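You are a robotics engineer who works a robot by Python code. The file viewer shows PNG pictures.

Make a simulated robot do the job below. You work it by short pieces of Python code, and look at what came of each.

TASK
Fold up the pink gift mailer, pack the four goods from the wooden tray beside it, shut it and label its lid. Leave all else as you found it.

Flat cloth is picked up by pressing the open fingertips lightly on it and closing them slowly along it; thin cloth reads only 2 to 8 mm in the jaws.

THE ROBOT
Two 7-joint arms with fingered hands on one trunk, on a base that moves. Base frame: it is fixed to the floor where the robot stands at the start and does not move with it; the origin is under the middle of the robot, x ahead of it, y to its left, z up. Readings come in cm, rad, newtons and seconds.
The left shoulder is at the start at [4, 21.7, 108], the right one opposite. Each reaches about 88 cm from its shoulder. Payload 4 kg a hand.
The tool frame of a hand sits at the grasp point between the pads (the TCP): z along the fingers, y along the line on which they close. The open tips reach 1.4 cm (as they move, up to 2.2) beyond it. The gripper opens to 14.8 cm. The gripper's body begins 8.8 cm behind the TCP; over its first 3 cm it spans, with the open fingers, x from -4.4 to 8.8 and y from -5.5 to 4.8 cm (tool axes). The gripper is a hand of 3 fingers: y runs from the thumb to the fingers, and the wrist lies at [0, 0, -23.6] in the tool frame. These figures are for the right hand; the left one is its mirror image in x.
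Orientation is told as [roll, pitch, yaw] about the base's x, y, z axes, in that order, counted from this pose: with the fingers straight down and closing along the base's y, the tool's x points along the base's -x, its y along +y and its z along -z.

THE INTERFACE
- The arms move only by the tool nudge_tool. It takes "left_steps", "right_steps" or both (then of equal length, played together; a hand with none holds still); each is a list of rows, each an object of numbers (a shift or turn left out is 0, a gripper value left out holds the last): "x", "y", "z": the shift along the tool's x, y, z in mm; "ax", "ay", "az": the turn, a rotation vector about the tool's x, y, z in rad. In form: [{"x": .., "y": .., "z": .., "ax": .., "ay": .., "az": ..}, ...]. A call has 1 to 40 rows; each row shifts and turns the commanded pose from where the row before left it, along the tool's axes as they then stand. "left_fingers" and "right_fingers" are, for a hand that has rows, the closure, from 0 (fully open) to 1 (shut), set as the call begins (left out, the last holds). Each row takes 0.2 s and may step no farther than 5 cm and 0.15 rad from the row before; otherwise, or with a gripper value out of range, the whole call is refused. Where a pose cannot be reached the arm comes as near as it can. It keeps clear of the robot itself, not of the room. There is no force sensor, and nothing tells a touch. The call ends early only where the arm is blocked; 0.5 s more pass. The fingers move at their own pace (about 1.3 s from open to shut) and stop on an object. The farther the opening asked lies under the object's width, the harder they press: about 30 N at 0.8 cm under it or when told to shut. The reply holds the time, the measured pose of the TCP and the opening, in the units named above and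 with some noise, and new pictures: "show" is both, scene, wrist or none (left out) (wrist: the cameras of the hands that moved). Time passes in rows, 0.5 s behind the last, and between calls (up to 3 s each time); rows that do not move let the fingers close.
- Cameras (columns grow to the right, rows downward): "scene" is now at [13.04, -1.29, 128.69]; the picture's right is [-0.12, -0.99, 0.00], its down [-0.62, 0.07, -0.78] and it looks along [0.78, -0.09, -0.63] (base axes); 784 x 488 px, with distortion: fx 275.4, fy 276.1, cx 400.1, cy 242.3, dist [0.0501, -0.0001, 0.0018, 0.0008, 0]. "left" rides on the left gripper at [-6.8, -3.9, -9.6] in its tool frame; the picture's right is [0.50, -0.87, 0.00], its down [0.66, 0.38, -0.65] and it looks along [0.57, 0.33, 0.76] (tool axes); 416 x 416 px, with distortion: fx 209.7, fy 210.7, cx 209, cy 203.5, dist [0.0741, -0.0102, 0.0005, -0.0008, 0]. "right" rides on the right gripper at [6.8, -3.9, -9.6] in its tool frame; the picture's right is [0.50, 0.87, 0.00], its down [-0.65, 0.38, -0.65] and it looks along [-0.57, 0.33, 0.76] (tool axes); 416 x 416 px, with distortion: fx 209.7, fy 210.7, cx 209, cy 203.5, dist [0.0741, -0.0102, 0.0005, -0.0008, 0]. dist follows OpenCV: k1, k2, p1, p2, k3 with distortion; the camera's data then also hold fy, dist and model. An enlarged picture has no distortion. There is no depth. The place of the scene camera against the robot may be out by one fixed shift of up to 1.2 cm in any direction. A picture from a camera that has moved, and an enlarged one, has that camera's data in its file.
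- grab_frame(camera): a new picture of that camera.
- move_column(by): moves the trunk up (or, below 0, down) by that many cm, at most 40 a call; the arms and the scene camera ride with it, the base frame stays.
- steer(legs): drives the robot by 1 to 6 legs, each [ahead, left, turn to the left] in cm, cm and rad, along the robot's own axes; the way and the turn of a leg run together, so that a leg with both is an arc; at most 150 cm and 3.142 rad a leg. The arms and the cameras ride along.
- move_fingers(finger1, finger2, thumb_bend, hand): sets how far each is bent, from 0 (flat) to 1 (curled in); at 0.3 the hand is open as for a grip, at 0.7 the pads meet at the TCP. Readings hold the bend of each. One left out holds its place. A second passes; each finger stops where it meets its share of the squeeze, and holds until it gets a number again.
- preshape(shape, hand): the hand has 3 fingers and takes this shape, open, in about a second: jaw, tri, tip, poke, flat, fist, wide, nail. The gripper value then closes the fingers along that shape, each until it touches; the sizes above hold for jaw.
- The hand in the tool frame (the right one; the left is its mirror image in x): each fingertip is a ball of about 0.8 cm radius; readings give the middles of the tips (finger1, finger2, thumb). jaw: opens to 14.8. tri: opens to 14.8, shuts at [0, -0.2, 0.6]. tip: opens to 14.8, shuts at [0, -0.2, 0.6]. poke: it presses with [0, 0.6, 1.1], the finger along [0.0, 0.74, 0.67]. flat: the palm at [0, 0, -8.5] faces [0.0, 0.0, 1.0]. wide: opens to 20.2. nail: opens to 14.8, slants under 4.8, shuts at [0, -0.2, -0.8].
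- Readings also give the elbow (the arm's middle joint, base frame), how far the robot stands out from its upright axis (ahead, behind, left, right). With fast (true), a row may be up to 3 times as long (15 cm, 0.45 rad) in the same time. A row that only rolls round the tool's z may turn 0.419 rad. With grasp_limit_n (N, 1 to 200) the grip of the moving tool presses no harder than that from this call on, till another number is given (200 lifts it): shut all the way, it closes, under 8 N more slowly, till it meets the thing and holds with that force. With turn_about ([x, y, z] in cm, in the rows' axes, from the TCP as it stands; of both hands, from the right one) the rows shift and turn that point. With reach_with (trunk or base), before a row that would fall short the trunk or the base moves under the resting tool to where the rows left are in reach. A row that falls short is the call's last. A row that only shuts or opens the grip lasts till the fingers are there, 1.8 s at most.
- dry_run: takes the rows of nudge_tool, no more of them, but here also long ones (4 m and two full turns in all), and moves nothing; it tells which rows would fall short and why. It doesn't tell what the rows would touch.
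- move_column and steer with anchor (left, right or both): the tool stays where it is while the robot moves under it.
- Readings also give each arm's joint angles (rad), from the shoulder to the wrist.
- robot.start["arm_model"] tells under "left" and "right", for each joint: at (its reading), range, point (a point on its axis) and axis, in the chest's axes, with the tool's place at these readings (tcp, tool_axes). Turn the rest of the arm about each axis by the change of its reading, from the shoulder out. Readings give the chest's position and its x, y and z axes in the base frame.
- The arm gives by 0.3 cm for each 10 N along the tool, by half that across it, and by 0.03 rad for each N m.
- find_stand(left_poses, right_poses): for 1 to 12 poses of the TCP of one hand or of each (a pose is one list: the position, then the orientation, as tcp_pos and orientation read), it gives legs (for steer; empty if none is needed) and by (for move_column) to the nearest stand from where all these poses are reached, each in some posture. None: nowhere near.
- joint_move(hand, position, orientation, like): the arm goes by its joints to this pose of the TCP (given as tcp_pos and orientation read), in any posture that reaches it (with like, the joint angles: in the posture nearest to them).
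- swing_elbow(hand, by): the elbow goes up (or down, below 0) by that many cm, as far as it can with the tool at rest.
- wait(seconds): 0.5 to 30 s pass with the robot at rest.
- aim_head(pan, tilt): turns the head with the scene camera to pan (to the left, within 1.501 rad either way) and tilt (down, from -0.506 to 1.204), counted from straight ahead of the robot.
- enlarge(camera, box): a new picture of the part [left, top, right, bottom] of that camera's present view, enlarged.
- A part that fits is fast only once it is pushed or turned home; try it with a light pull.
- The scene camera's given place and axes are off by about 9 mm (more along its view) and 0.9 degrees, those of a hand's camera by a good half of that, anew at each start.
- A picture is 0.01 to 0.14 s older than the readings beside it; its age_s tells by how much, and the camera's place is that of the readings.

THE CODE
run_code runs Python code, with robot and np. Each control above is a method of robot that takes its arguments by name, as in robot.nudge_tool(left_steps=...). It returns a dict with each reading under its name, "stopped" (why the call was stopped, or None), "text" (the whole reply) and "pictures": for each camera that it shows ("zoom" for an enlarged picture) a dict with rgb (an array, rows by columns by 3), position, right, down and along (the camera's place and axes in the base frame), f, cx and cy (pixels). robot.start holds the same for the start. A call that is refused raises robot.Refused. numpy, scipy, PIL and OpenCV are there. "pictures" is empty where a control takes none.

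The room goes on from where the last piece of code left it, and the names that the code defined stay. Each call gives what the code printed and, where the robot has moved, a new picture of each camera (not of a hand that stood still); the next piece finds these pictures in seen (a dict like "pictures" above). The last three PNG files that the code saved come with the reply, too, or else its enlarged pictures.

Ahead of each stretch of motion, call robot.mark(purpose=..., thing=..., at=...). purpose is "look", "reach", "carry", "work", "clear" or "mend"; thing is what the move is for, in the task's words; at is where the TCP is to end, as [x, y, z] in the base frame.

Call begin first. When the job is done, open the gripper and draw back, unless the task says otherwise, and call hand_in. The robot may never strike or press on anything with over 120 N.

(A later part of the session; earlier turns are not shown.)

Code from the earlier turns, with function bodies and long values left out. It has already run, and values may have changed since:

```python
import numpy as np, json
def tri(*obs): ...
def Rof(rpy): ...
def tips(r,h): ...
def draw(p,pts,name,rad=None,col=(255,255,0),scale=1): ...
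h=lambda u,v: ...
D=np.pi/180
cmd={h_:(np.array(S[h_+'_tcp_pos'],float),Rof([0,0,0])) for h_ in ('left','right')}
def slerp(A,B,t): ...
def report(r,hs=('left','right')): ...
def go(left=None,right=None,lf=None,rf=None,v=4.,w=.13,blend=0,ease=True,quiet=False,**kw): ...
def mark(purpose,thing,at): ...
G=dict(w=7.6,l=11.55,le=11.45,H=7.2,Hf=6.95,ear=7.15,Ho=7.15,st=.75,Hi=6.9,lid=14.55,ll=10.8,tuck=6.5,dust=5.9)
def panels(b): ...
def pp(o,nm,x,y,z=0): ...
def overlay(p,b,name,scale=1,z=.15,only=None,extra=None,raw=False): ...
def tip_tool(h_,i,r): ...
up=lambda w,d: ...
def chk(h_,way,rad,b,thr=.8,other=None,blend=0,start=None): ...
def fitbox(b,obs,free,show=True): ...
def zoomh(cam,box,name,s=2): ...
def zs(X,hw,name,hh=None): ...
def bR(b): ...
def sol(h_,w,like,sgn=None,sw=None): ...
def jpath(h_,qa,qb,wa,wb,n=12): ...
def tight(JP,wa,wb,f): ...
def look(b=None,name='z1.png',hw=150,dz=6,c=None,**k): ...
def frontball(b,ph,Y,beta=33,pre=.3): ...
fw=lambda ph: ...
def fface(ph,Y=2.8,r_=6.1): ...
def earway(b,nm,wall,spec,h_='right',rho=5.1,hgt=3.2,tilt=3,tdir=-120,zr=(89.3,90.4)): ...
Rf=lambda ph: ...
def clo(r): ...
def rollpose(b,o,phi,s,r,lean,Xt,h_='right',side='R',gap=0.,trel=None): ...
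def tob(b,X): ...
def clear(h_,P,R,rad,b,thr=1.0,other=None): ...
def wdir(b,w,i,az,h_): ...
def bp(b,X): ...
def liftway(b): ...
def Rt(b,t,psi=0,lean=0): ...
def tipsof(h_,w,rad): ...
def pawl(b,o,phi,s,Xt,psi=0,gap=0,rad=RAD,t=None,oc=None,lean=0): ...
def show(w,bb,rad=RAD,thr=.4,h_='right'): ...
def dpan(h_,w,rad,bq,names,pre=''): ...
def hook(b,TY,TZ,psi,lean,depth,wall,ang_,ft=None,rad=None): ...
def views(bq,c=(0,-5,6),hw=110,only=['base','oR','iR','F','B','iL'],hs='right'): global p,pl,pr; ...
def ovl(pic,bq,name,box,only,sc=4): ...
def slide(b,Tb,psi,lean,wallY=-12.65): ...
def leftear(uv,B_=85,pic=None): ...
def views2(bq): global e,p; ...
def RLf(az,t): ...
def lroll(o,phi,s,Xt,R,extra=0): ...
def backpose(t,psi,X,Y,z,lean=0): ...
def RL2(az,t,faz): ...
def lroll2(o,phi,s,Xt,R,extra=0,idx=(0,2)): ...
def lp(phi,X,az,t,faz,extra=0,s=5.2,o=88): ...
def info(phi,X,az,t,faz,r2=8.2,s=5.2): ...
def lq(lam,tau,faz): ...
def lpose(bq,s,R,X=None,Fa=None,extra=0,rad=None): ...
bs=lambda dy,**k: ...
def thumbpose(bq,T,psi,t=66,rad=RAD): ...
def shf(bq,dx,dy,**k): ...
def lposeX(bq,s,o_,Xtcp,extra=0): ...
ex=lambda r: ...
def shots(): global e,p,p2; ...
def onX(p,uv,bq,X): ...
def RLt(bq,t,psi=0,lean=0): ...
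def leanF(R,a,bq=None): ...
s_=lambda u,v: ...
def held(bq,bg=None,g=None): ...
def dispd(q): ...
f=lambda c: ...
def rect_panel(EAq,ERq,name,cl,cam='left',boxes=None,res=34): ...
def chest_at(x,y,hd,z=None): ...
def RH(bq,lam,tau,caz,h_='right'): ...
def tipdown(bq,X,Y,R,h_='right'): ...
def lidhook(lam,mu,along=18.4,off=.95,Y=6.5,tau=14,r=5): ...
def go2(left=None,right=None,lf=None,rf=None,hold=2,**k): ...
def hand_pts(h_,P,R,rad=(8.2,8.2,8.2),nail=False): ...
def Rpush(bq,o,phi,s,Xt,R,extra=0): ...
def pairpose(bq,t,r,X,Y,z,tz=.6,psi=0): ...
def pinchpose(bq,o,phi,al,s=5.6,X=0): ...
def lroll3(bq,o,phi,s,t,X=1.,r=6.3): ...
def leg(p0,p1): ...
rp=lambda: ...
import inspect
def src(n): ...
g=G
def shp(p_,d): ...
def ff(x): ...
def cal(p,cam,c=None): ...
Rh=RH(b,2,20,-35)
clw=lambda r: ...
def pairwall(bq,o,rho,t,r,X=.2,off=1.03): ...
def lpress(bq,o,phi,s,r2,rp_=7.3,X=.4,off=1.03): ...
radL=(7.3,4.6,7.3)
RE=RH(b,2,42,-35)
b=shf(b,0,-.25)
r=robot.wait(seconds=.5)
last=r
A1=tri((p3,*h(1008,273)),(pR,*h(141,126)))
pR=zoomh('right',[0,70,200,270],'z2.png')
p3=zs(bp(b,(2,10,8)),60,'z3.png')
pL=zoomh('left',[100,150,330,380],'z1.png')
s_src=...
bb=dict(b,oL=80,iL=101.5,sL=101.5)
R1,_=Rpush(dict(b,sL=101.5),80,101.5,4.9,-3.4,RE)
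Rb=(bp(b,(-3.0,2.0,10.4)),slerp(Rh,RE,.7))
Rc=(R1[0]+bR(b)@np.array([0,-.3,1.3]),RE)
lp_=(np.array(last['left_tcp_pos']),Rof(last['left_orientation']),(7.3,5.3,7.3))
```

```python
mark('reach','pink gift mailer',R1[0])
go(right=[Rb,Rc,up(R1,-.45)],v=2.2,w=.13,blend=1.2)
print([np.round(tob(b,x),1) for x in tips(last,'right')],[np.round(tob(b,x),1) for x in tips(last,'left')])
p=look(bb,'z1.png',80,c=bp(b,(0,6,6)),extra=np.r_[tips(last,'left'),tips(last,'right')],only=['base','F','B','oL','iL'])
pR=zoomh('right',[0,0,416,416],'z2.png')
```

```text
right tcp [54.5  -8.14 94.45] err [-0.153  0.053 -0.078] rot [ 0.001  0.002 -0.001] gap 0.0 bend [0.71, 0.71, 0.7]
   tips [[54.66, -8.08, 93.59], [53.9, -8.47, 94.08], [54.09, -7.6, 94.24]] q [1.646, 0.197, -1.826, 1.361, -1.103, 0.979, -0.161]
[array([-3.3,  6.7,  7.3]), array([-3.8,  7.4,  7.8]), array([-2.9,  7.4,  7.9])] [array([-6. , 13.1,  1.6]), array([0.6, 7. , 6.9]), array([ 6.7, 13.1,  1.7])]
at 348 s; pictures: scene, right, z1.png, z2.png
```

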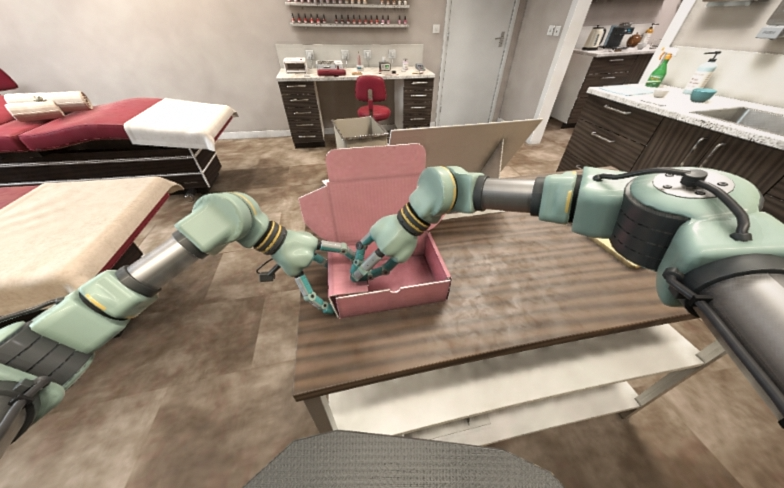

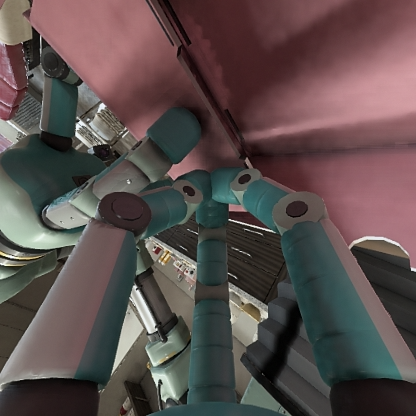

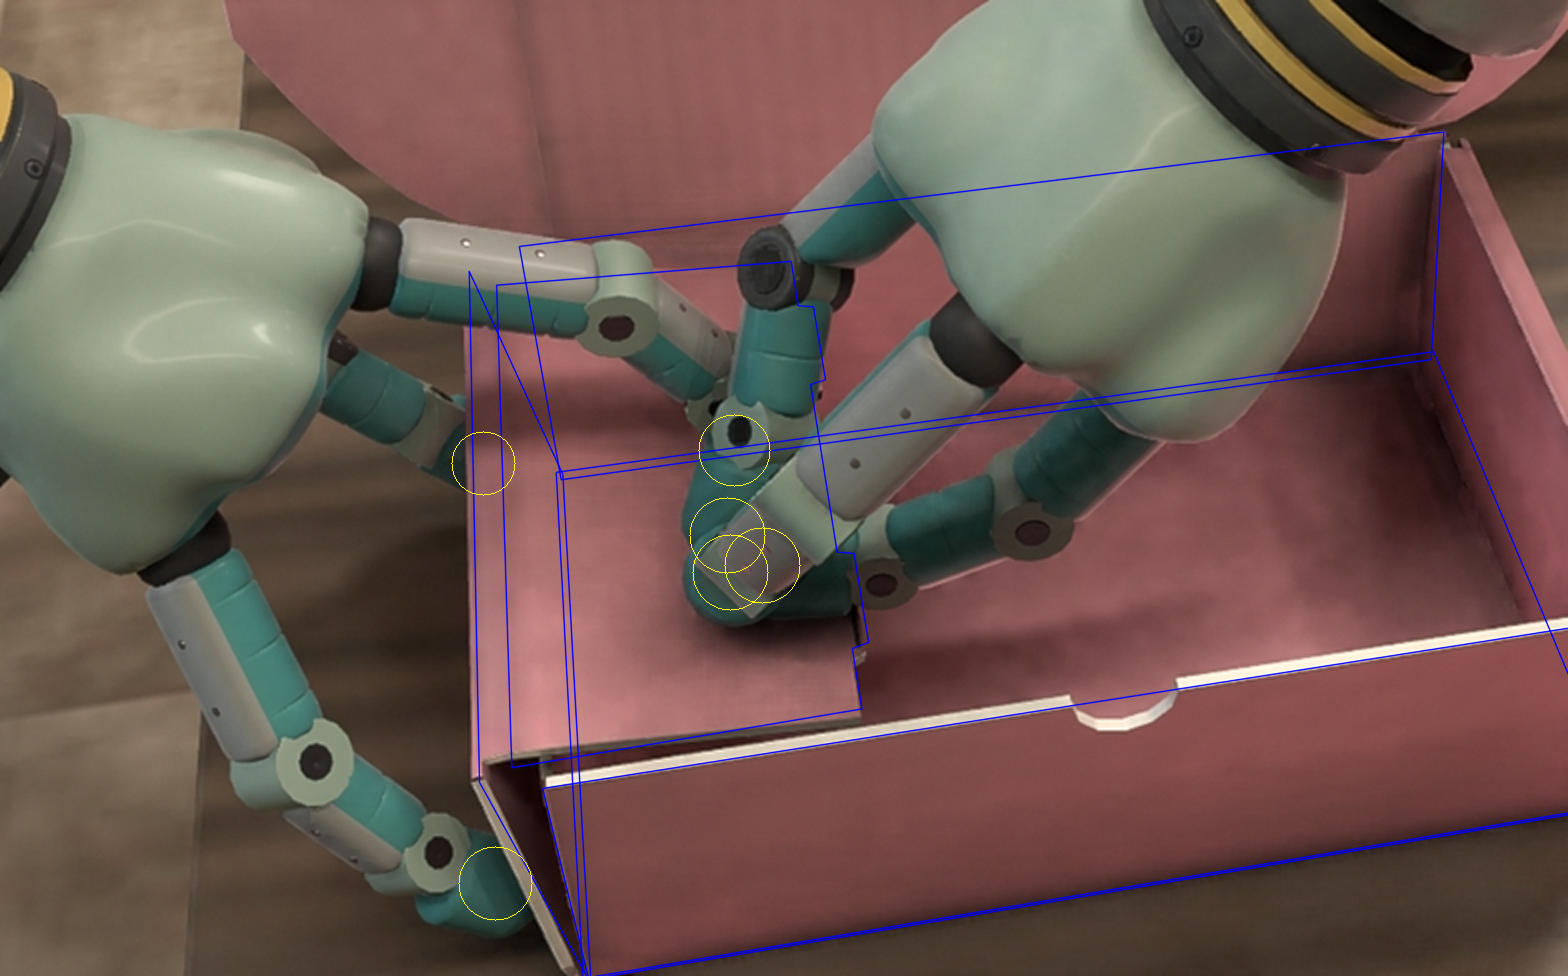

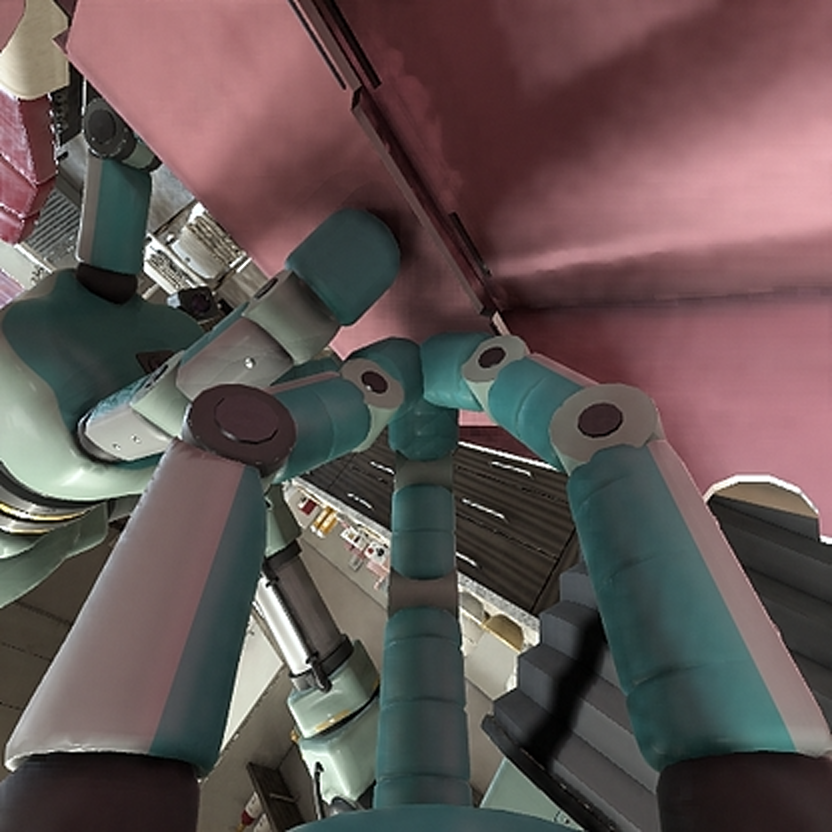

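```python
def pw2(bq,o,rho,t,r2=4.6,rp_=7.3,X=.4,off=1.03):
    return pairpose(bq,t,rp_,X,G['l']+rho*np.cos(o*D)+off*np.sin(o*D),rho*np.sin(o*D)-off*np.cos(o*D))
Rnow=(*cmd['right'],(1,1,1))
for t in (55,62,68):
    way=[pw2(b,79,2.6,42+(t-42)*.5,off=1.2),pw2(b,79,4.2,t,off=1.15),pw2(b,79,5.8,t)]
    print(t,chk('left',way,radL,None,2.5,other=Rnow,blend=1),[np.round(tob(b,x),1) for x in tipsof('left',way[-1],radL)][1])
    wb=pw2(b,89.5,5.8,t)
    for k in [(89,110,4.9,-3.4),(89,135,4.6,-3.2),(89,160,4.1,-3),(89.5,180,3.6,-3)]:
        w,b2=Rpush(dict(b,sL=92),*k,RE);print('   ',k,np.round(tob(b,w[0]),1),clear('right',*w,(1,1,1),None,3.0,other=(*wb,radL)))
```

```text
55 {'table': ('f2t', 1.26, 0, [51.1, -3.7, 91.2]), 'hand': ('f1t', 1.1, 2, [50.6, -3.6, 92.5])} [ 0.4  8.9 12.2]
    (89, 110, 4.9, -3.4) [-3.4  5.5  7.1] {'hand': ('f2p', 2.02)}
    (89, 135, 4.6, -3.2) [-3.2  6.5  5.1] {'hand': ('f2p', 2.32)}
    (89, 160, 4.1, -3) [-3.   8.   4.2] {'table': ('f0t', 2.44), 'hand': ('f2p', 1.99)}
    (89.5, 180, 3.6, -3) [-3.   9.2  4. ] {'table': ('f0t', 2.27), 'hand': ('f2p', 1.31)}
62 {'table': ('f2t', 1.12, 0, [51.1, -3.7, 91.0]), 'hand': ('f1t', 1.18, 1, [50.9, -3.6, 91.4])} [ 0.4  9.8 12.8]
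    (89, 110, 4.9, -3.4) [-3.4  5.5  7.1] {}
    (89, 135, 4.6, -3.2) [-3.2  6.5  5.1] {}
    (89, 160, 4.1, -3) [-3.   8.   4.2] {'table': ('f0t', 2.44), 'hand': ('f2p', 2.97)}
    (89.5, 180, 3.6, -3) [-3.   9.2  4. ] {'table': ('f0t', 2.27), 'hand': ('f1d', 2.01)}
68 {'table': ('f2t', 1.05, 0, [51.1, -3.7, 91.0]), 'hand': ('f1d', 1.21, 0, [51.1, -3.7, 91.0])} [ 0.4 10.6 13.2]
    (89, 110, 4.9, -3.4) [-3.4  5.5  7.1] {}
    (89, 135, 4.6, -3.2) [-3.2  6.5  5.1] {}
    (89, 160, 4.1, -3) [-3.   8.   4.2] {'table': ('f0t', 2.44)}
    (89.5, 180, 3.6, -3) [-3.   9.2  4. ] {'table': ('f0t', 2.27), 'hand': ('f1d', 2.01)}
at 348 s; pictures: none, as the robot has not moved
```

```python
wb=pw2(b,88.5,5.8,62)
mark('work','pink gift mailer',wb[0])
go(left=[pw2(b,79,2.6,52,off=1.25),pw2(b,79,4.2,62,off=1.25),pw2(b,79,5.8,62,off=1.1)],v=1.5,w=.12,blend=1,quiet=True)
wr=(cmd['right'][0]+bR(b)@np.array([0,-1.15,-.25]),RE)
go(left=[wb],right=[wr],v=.5)
print([np.round(tob(b,x),1) for x in tips(last,'right')],[np.round(tob(b,x),1) for x in tips(last,'left')])
bb=dict(b,oL=88.5,iL=102,sL=102)
p=look(bb,'z1.png',80,c=bp(b,(0,6,6)),extra=np.r_[tips(last,'left'),tips(last,'right')],only=['base','F','B','oL','iL'])
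p2=zs(bp(b,(-7,10,6)),30,'z2.png');overlay(p2,bb,'z2.png',1,only=['F'])
```

```text
left tcp [50.55 -3.59 95.56] err [-0.037 -0.03  -0.015] rot [ 0.005  0.001 -0.001] gap 11.22 bend [0.35, 0.5, 0.36]
   tips [[48.26, -9.54, 92.12], [53.2, -4.21, 99.31], [50.5, 3.0, 92.01]] q [0.702, 0.88, -0.532, 1.751, 2.204, -1.316, -1.496]
right tcp [55.62 -8.29 94.44] err [-0.163  0.113  0.162] rot [ 0.001  0.002 -0.003] gap 0.0 bend [0.71, 0.71, 0.7]
   tips [[55.78, -8.23, 93.58], [55.02, -8.62, 94.07], [55.21, -7.75, 94.23]] q [1.644, 0.222, -1.824, 1.368, -1.105, 0.99, -0.182]
[array([-3.2,  5.6,  7.3]), array([-3.8,  6.3,  7.8]), array([-2.9,  6.2,  7.9])] [array([-5.9, 12.8,  5.8]), array([ 0.2,  8.9, 13. ]), array([ 6.8, 12.8,  5.7])]
at 352 s; pictures: scene, right, left, z1.png, z2.png
```

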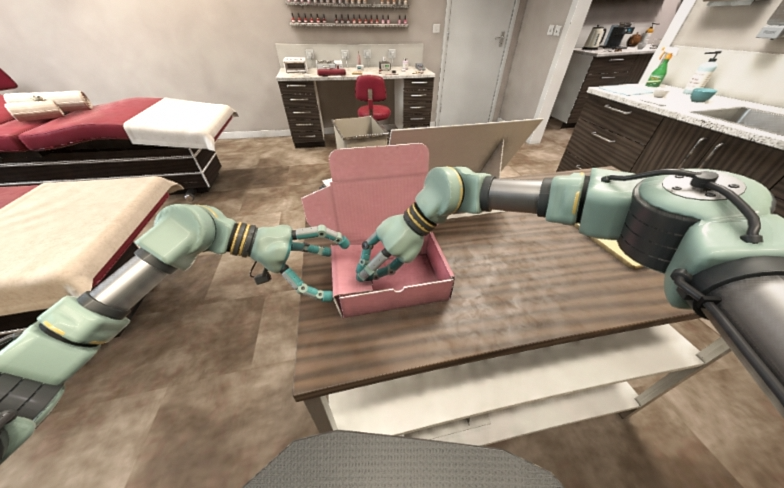

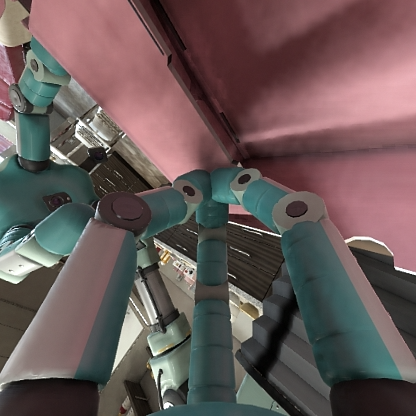

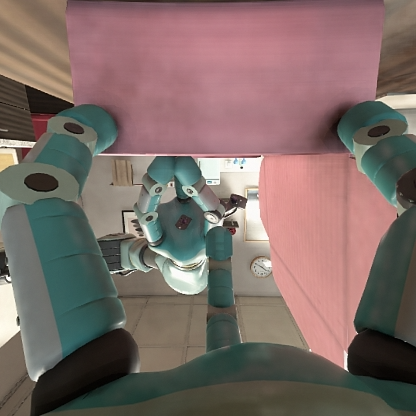

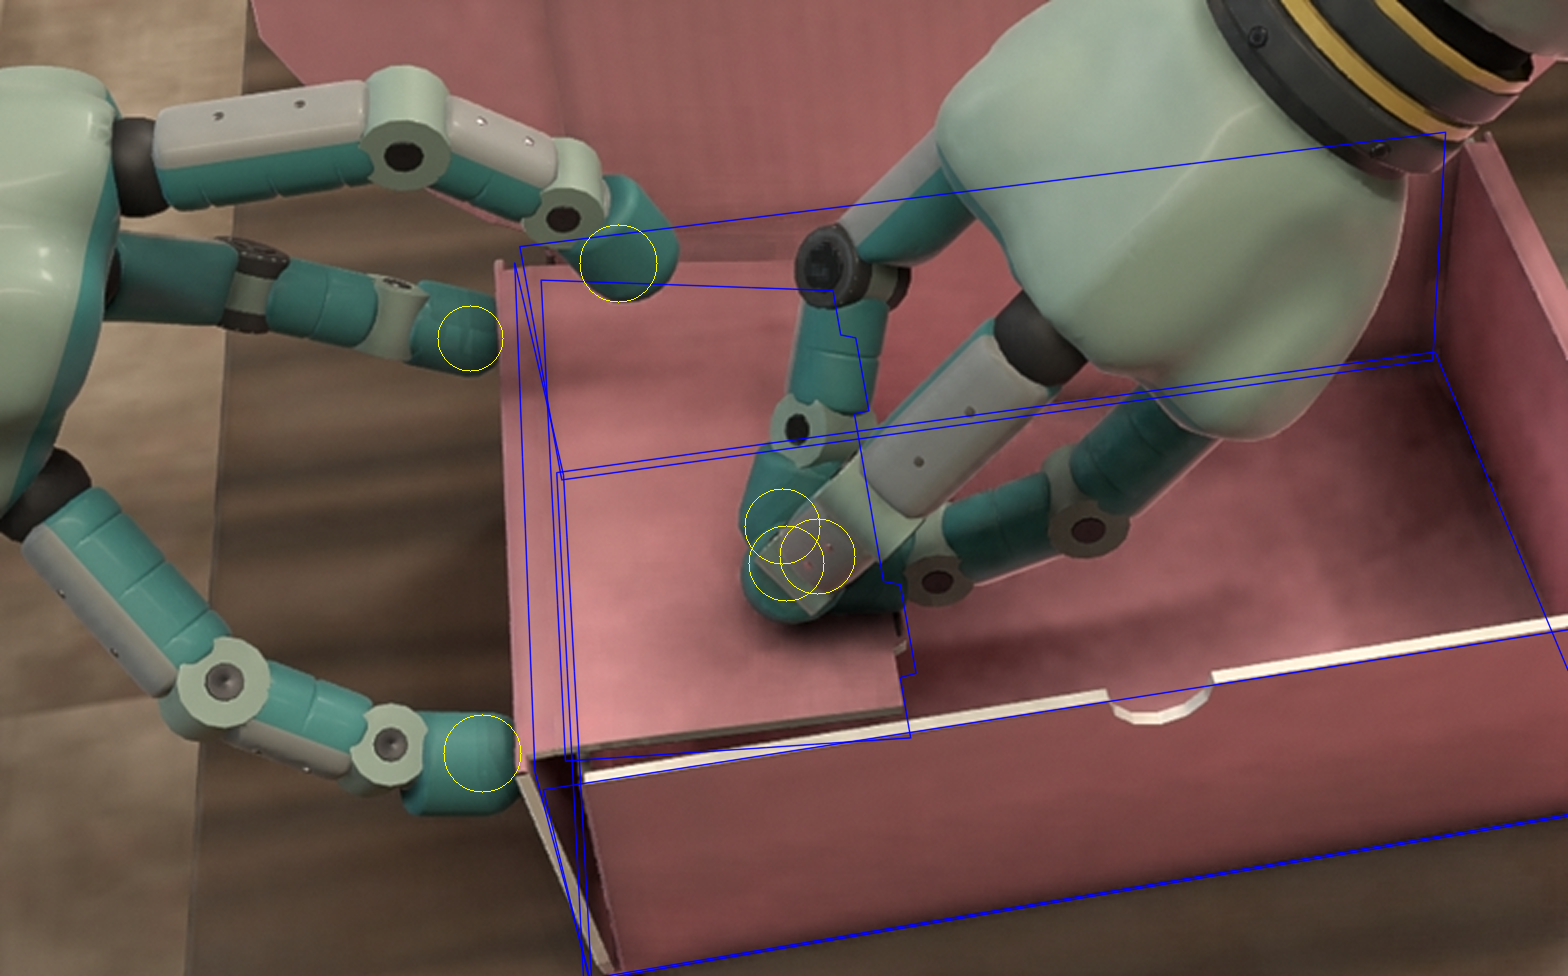

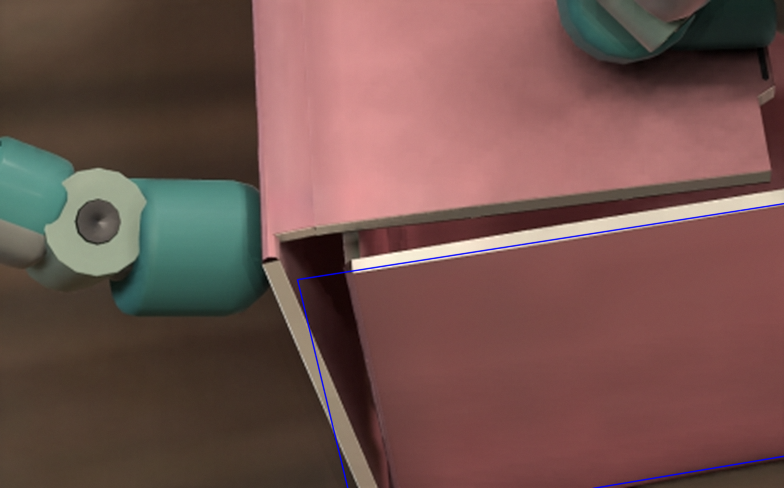

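```python
b=shf(b,0,-.8,F=88);BOX=b
def Rful(bq,be,a,Xt,R,extra=0,ful=(11.35,6.75)):
    d=np.array([0,-np.cos(be*D),-np.sin(be*D)]);nb=np.array([0,-np.sin(be*D),np.cos(be*D)])
    X=bp(bq,np.array([Xt,*ful])+a*d+.3*nb);n=bR(bq)@nb
    tp=np.array([R@tip_tool('right',i,.6) for i in range(3)]);dm=(tp@n).min();c=R@[0,0,.6]
    return (X+n*(.8-dm-extra)-c+n*(c@n),R)
print(np.round(tob(b,cmd['right'][0]),2),np.round(tob(b,np.array(last['right_tcp_pos'])),2),np.round(tob(b,Rful(b,7,4.7,-3.4,RE)[0]),2))
way=[Rful(b,be,a,-3.4,RE,ex_) for be,a,ex_ in [(20,4.65,.35),(33,4.5,.4),(46,4.3,.45)]]
print([np.round(tob(b,w[0]),1) for w in way],clear('right',*way[-1],(1,1,1),dict(b,oL=85,iL=141,sL=80),2,other=(*cmd['left'],radL)))
wl=(cmd['left'][0]+bR(b)@np.array([0,-.35,0]),cmd['left'][1])
mark('work','pink gift mailer',way[-1][0])
go(left=[wl],right=way,v=.6)
print([np.round(tob(b,x),1) for x in tips(last,'right')],[np.round(tob(b,x),1) for x in tips(last,'left')])
bb=dict(b,oL=85,iL=141,sL=80)
p=look(bb,'z1.png',80,c=bp(b,(0,6,6)),extra=np.r_[tips(last,'left'),tips(last,'right')],only=['base','F','B','oL','iL'])
p2=zs(bp(b,(-7,10,6)),30,'z2.png');overlay(p2,bb,'z2.png',1,only=['F'])
```

```text
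[-3.42  6.36  7.98] [-3.33  6.54  8.14] [-3.42  6.11  8.06]
[array([-3.4,  6.2,  6.5]), array([-3.4,  6.7,  5.4]), array([-3.4,  7.5,  4.6])] {'F': ('f1m', 0.77), 'iL': ('f1t', -0.65)}
left tcp [50.84 -3.67 95.59] err [-0.091 -0.046  0.015] rot [ 0.005  0.003 -0.003] gap 11.19 bend [0.35, 0.5, 0.37]
   tips [[48.49, -9.68, 92.02], [53.5, -4.3, 99.34], [50.79, 2.73, 92.05]] q [0.709, 0.869, -0.539, 1.749, 2.194, -1.316, -1.487]
right tcp [54.78 -8.09 91.01] err [0.089 0.11  0.131] rot [ 0.001  0.002 -0.003] gap 0.0 bend [0.71, 0.71, 0.7]
   tips [[54.94, -8.03, 90.15], [54.18, -8.42, 90.64], [54.37, -7.55, 90.8]] q [1.583, 0.194, -1.84, 1.34, -1.122, 0.944, -0.183]
[array([-3.2,  7.3,  3.8]), array([-3.7,  7.9,  4.3]), array([-2.8,  7.9,  4.5])] [array([-6. , 13.3,  5.7]), array([ 0.2,  9.4, 13. ]), array([ 6.6, 13.3,  5.8])]
at 354 s; pictures: scene, right, left, z1.png, z2.png
```

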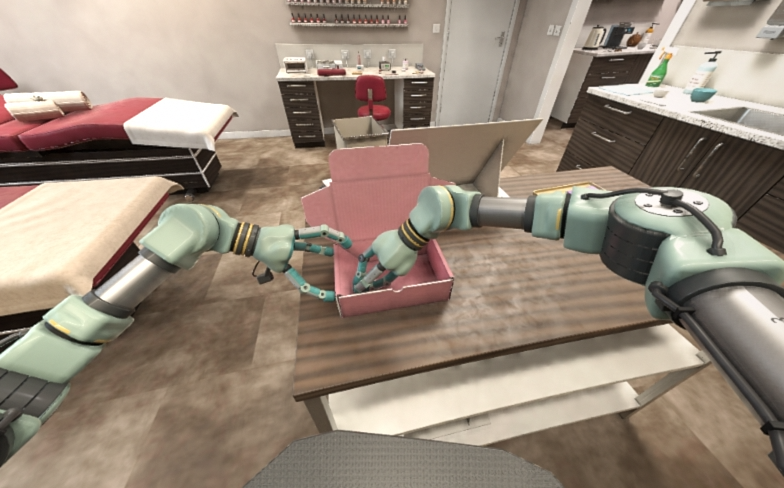

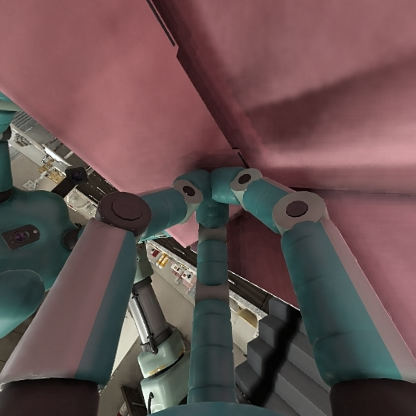

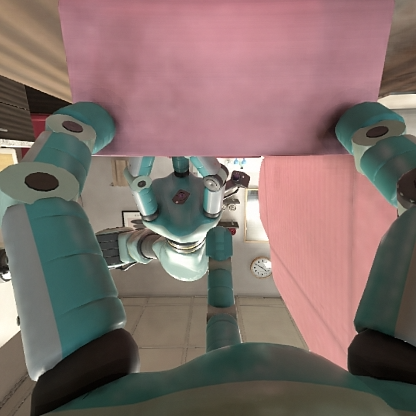

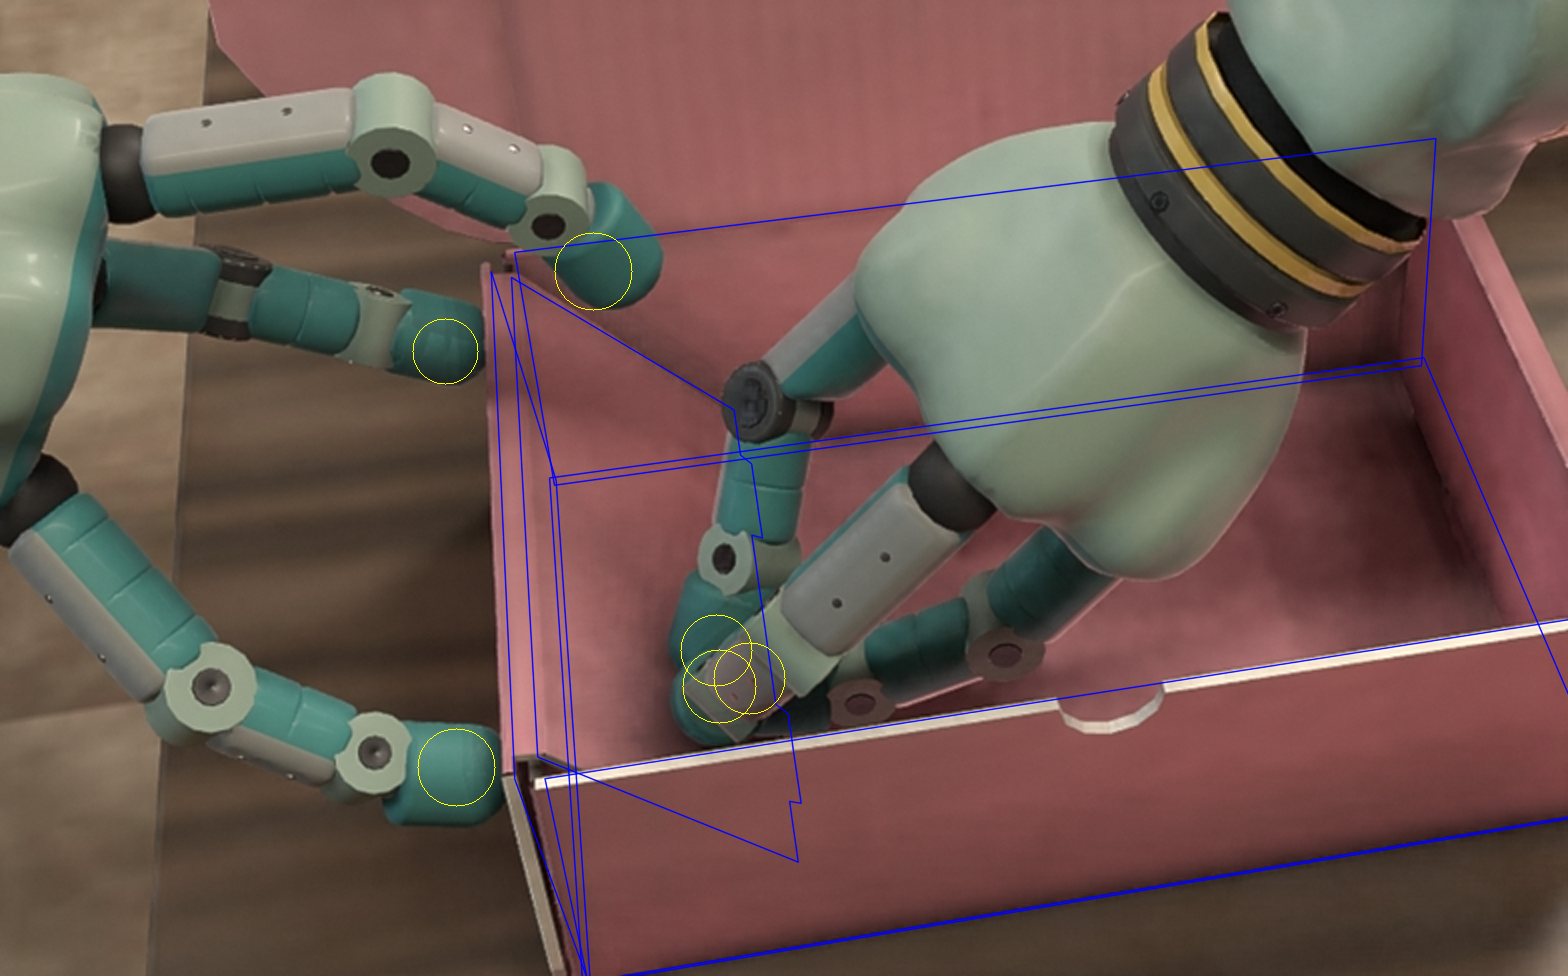

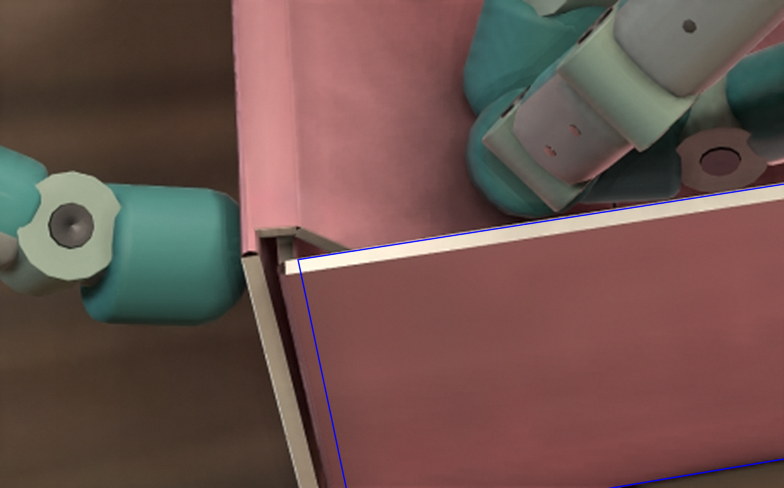

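```python
b=shf(b,0,.2);BOX=b
way=[Rful(b,be,a,X_,RE,ex_) for be,a,X_,ex_ in [(58,4.1,-3.1,.4),(70,3.85,-2.8,.4),(81,3.6,-2.6,.4),(90,3.4,-2.6,.35)]]
wl=pw2(b,89.3,5.7,62)
print([np.round(tob(b,w[0]),1) for w in way],np.round(tob(b,wl[0])-tob(b,cmd['left'][0]),2),clear('right',*way[-1],(1,1,1),dict(b,oL=89,iL=180,sL=85),2,other=(*wl,radL)))
go(left=[wl],right=way,v=.6)
print([np.round(tob(b,x),1) for x in tips(last,'right')],[np.round(tob(b,x),1) for x in tips(last,'left')])
bb=dict(b,oL=89.3,iL=180,sL=85)
p=look(bb,'z1.png',80,c=bp(b,(0,6,6)),extra=np.r_[tips(last,'left'),tips(last,'right')],only=['base','F','B','oL','iL'])
p2=zs(bp(b,(-7,10,6)),22,'z2.png');overlay(p2,bb,'z2.png',1,only=['F'])
pR=zoomh('right',[0,0,416,416],'z3.png')
```

```text
[array([-3.1,  8.1,  4.1]), array([-2.8,  8.8,  3.9]), array([-2.6,  9.5,  3.8]), array([-2.6,  9.9,  3.8])] [ 0.   -0.33 -0.09] {'base': ('f0t', 1.73), 'F': ('f1p', 0.8), 'eFL': ('f1t', -0.04), 'eBL': ('f2m', 1.82), 'oL': ('f1t', -0.11), 'sL': ('f1m', 0.42), 'iL': ('f1t', -0.85), 'hand': ('f1m', 1.53)}
left tcp [50.65 -3.16 95.4 ] err [-0.608  0.524 -0.091] rot [0.013 0.023 0.002] gap 11.13 bend [0.33, 0.5, 0.39]
   tips [[48.14, -9.35, 91.86], [53.38, -3.8, 99.09], [50.37, 3.04, 92.18]] q [0.723, 0.874, -0.546, 1.738, 2.192, -1.332, -1.484]
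right tcp [52.68 -6.96 90.24] err [ 0.474 -0.033  0.144] rot [-0.001 -0.008 -0.004] gap 0.0 bend [0.71, 0.71, 0.7]
   tips [[52.88, -7.09, 89.36], [52.21, -7.47, 89.8], [52.37, -6.52, 90.14]] q [1.569, 0.133, -1.84, 1.286, -1.129, 0.941, -0.169]
[array([-2.6,  9.2,  3.1]), array([-3.2,  9.8,  3.5]), array([-2.2,  9.9,  3.8])] [array([-5.7, 13.5,  5.6]), array([ 0.7,  9.4, 12.8]), array([ 6.8, 13.6,  5.9])]
at 356 s; pictures: scene, right, left, z1.png, z2.png, z3.png
```

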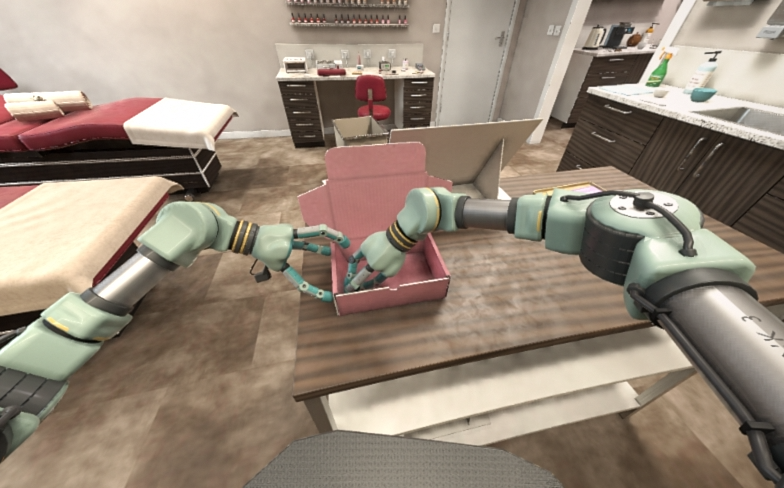

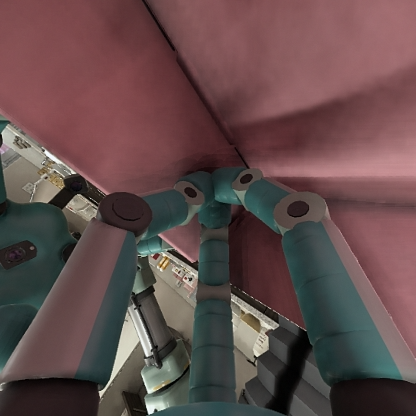

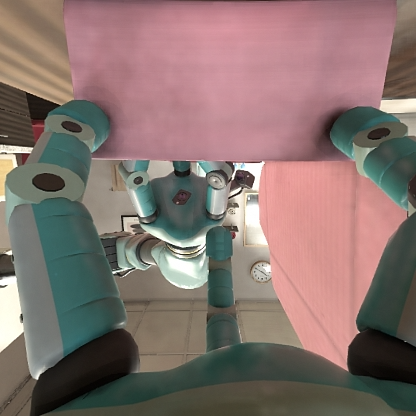

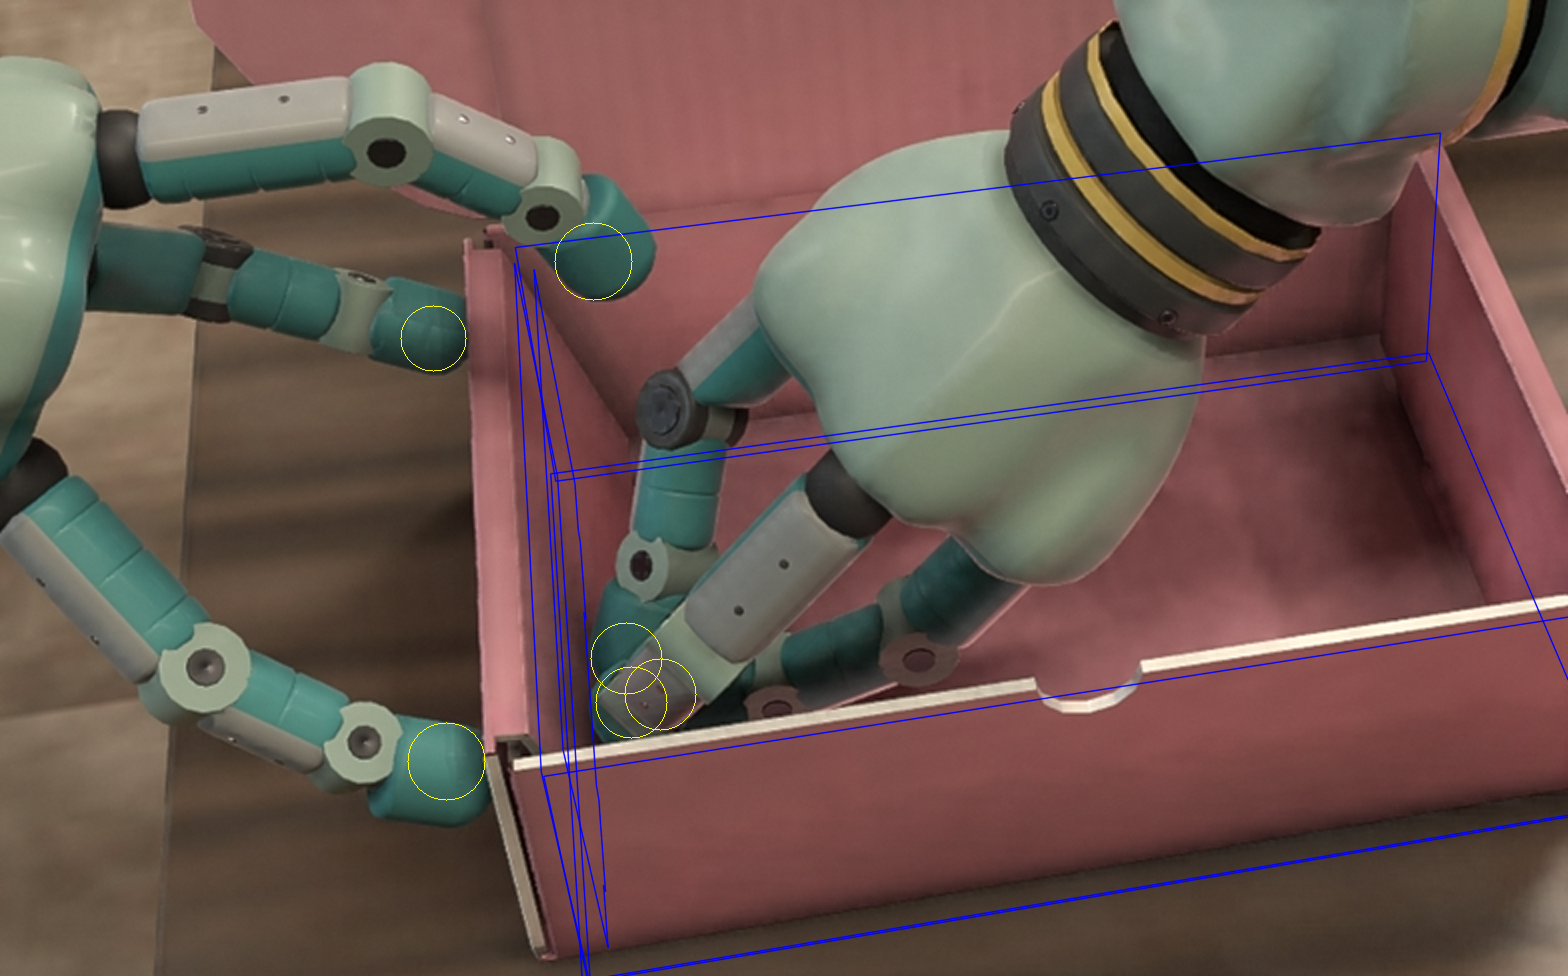

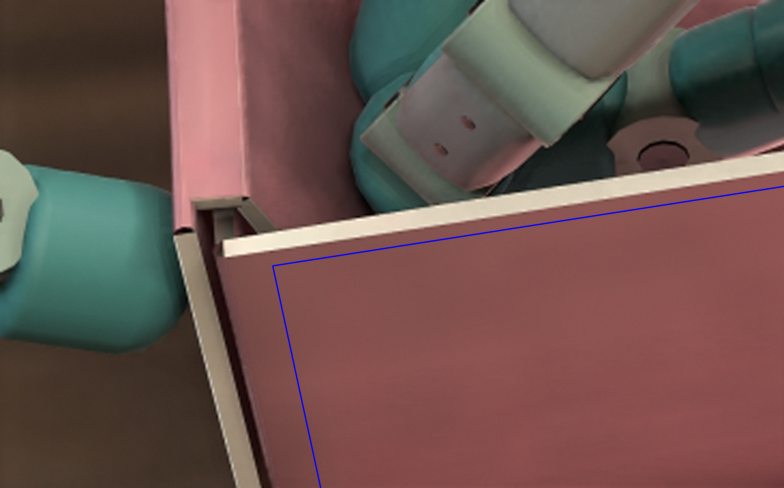

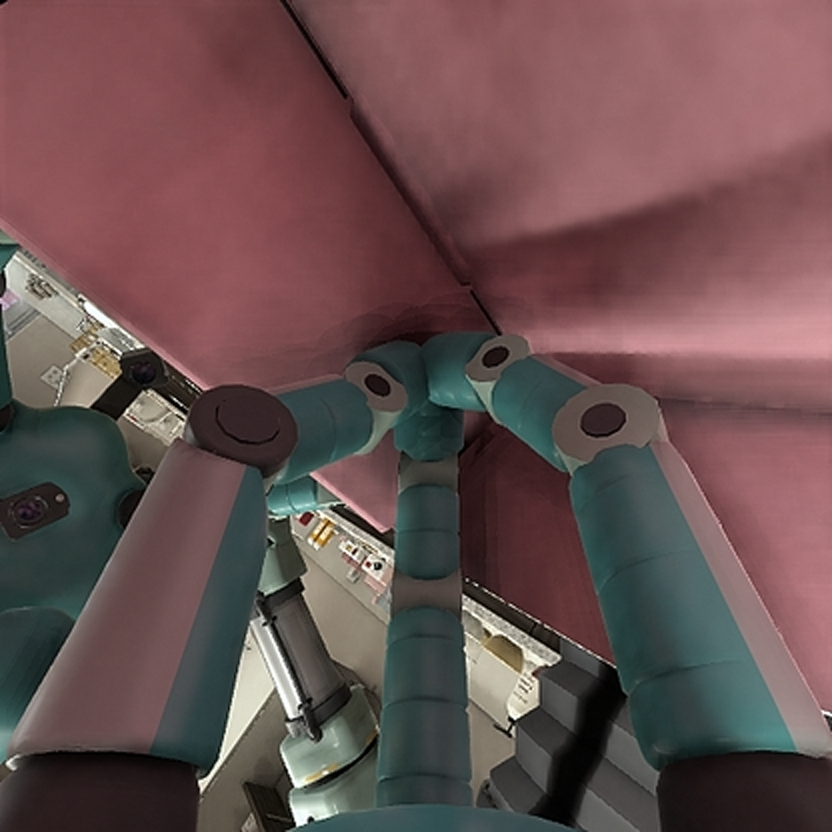

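```python
ob=[(p,'F',g['Hf'],-g['le'],h(514,765),0),(p,'F',g['Hf'],0,h(1088,675),0),(p,'B',g['H'],g['le'],h(487,231),0),(p,'base',-7.68,11.55,h(550,958),0)]
b=fitbox(dict(b),ob,['x','y','F','B']);BOX=b
print([np.round(tob(b,x),1) for x in tips(last,'right')],[np.round(tob(b,x),1) for x in tips(last,'left')])
bb=fitbox(dict(b,oL=88,iL=160,sL=88),[(pR,'iL',g['Hi'],-2.65,h(352,113),-.15),(pR,'iL',g['Hi'],2.65,h(462,285),-.15),(p,'iL',g['Hi'],-7.03,h(632,437),-.15),(p,'oL',g['Ho'],7.7,h(490,755),0),(p,'sL',g['st'],7.3,h(527,736),-.15)],['oL','iL','sL'])
O=panels(bb);print(np.round(tob(b,pp(O,'iL',7.25,0)),2),np.round(tob(b,pp(O,'iL',0,0)),2))
pR2=zoomh('right',[100,0,280,180],'z3.png');overlay(pR2,bb,'z3.png',2,z=-.15,only=['iL','base'])
overlay(p,bb,'z1.png',2,only=['base','F','B','oL','iL'])
```

```text
{'x': 62.02, 'y': -5.22, 'F': 85.73, 'B': 86.54} res [-1.4 -0.2  0.   0.3  0.6 -0.   1.  -0.1]
[array([-3.5,  8.6,  3.1]), array([-4. ,  9.2,  3.5]), array([-3. ,  9.3,  3.8])] [array([-6.6, 12.9,  5.6]), array([-0.2,  8.8, 12.8]), array([ 6. , 13. ,  5.9])]
{'oL': 87.11, 'iL': 163.86, 'sL': 107.77} res [-1.3 -3.7  0.7  0.5  1.1  5.  -2.  -4.4 -0.9 -5. ]
[-0.    8.82  0.09] [-0.   11.19  6.95]
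at 356 s; pictures: z3.png, z1.png
```

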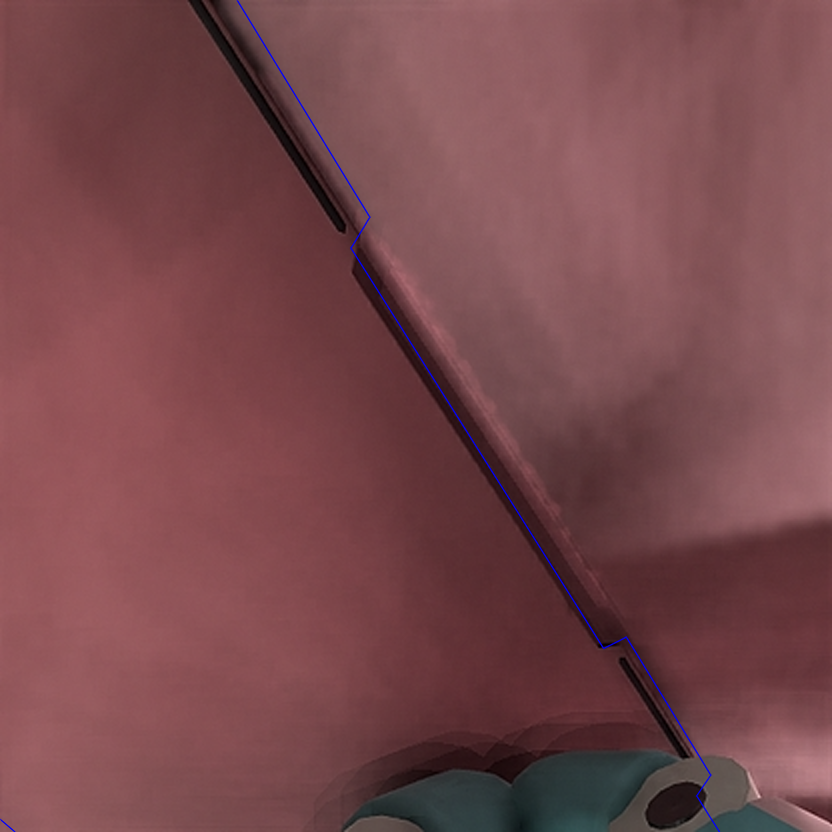

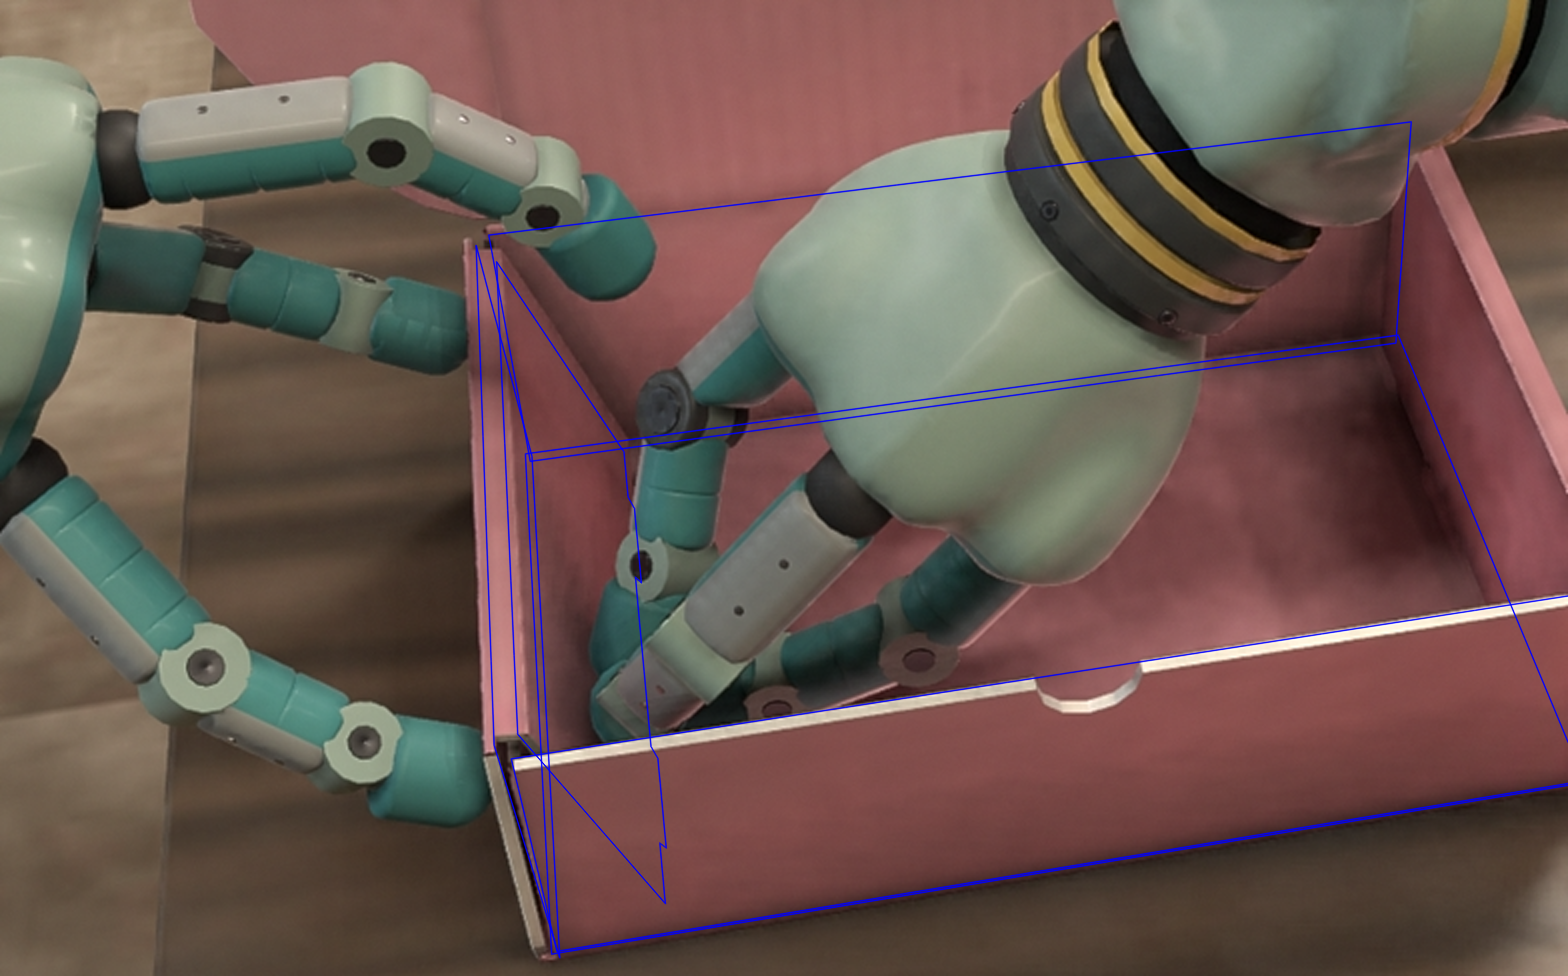

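```python
wr=(cmd['right'][0]+bR(b)@np.array([.3,1.15,.35]),RE)
go(right=[wr],v=.3)
report(last,['left'])
print([np.round(tob(b,x),1) for x in tips(last,'right')],[np.round(tob(b,x),1) for x in tips(last,'left')])
bb=dict(b,oL=89,iL=180,sL=75)
p=look(bb,'z1.png',80,c=bp(b,(0,6,6)),extra=np.r_[tips(last,'left'),tips(last,'right')],only=['base','F','B','oL','iL'])
p2=zs(bp(b,(-7,10,6)),22,'z2.png');overlay(p2,bb,'z2.png',1,only=['F'])
pR=zoomh('right',[60,0,280,220],'z3.png')
```

```text
right tcp [51.78 -6.42 90.52] err [0.65  0.003 0.074] rot [-0.001 -0.011 -0.005] gap 0.0 bend [0.7, 0.71, 0.71]
   tips [[52.05, -6.56, 89.61], [51.36, -7.05, 89.98], [51.43, -6.0, 90.33]] q [1.573, 0.103, -1.838, 1.258, -1.129, 0.944, -0.161]
left tcp [50.57 -3.22 95.3 ] err [-0.688  0.464 -0.191] rot [ 0.023  0.027 -0.01 ] gap 13.28 bend [0.32, 0.5, 0.32]
   tips [[47.52, -9.42, 91.51], [53.31, -3.93, 98.97], [49.9, 5.14, 91.48]] q [0.726, 0.874, -0.55, 1.737, 2.196, -1.344, -1.489]
[array([-3.1,  9.6,  3.3]), array([-3.7, 10.2,  3.7]), array([-2.7, 10.3,  4. ])] [array([-6.8, 13.5,  5.2]), array([-0.3,  8.8, 12.7]), array([ 8. , 13.8,  5.2])]
at 358 s; pictures: scene, right, left, z1.png, z2.png, z3.png
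```

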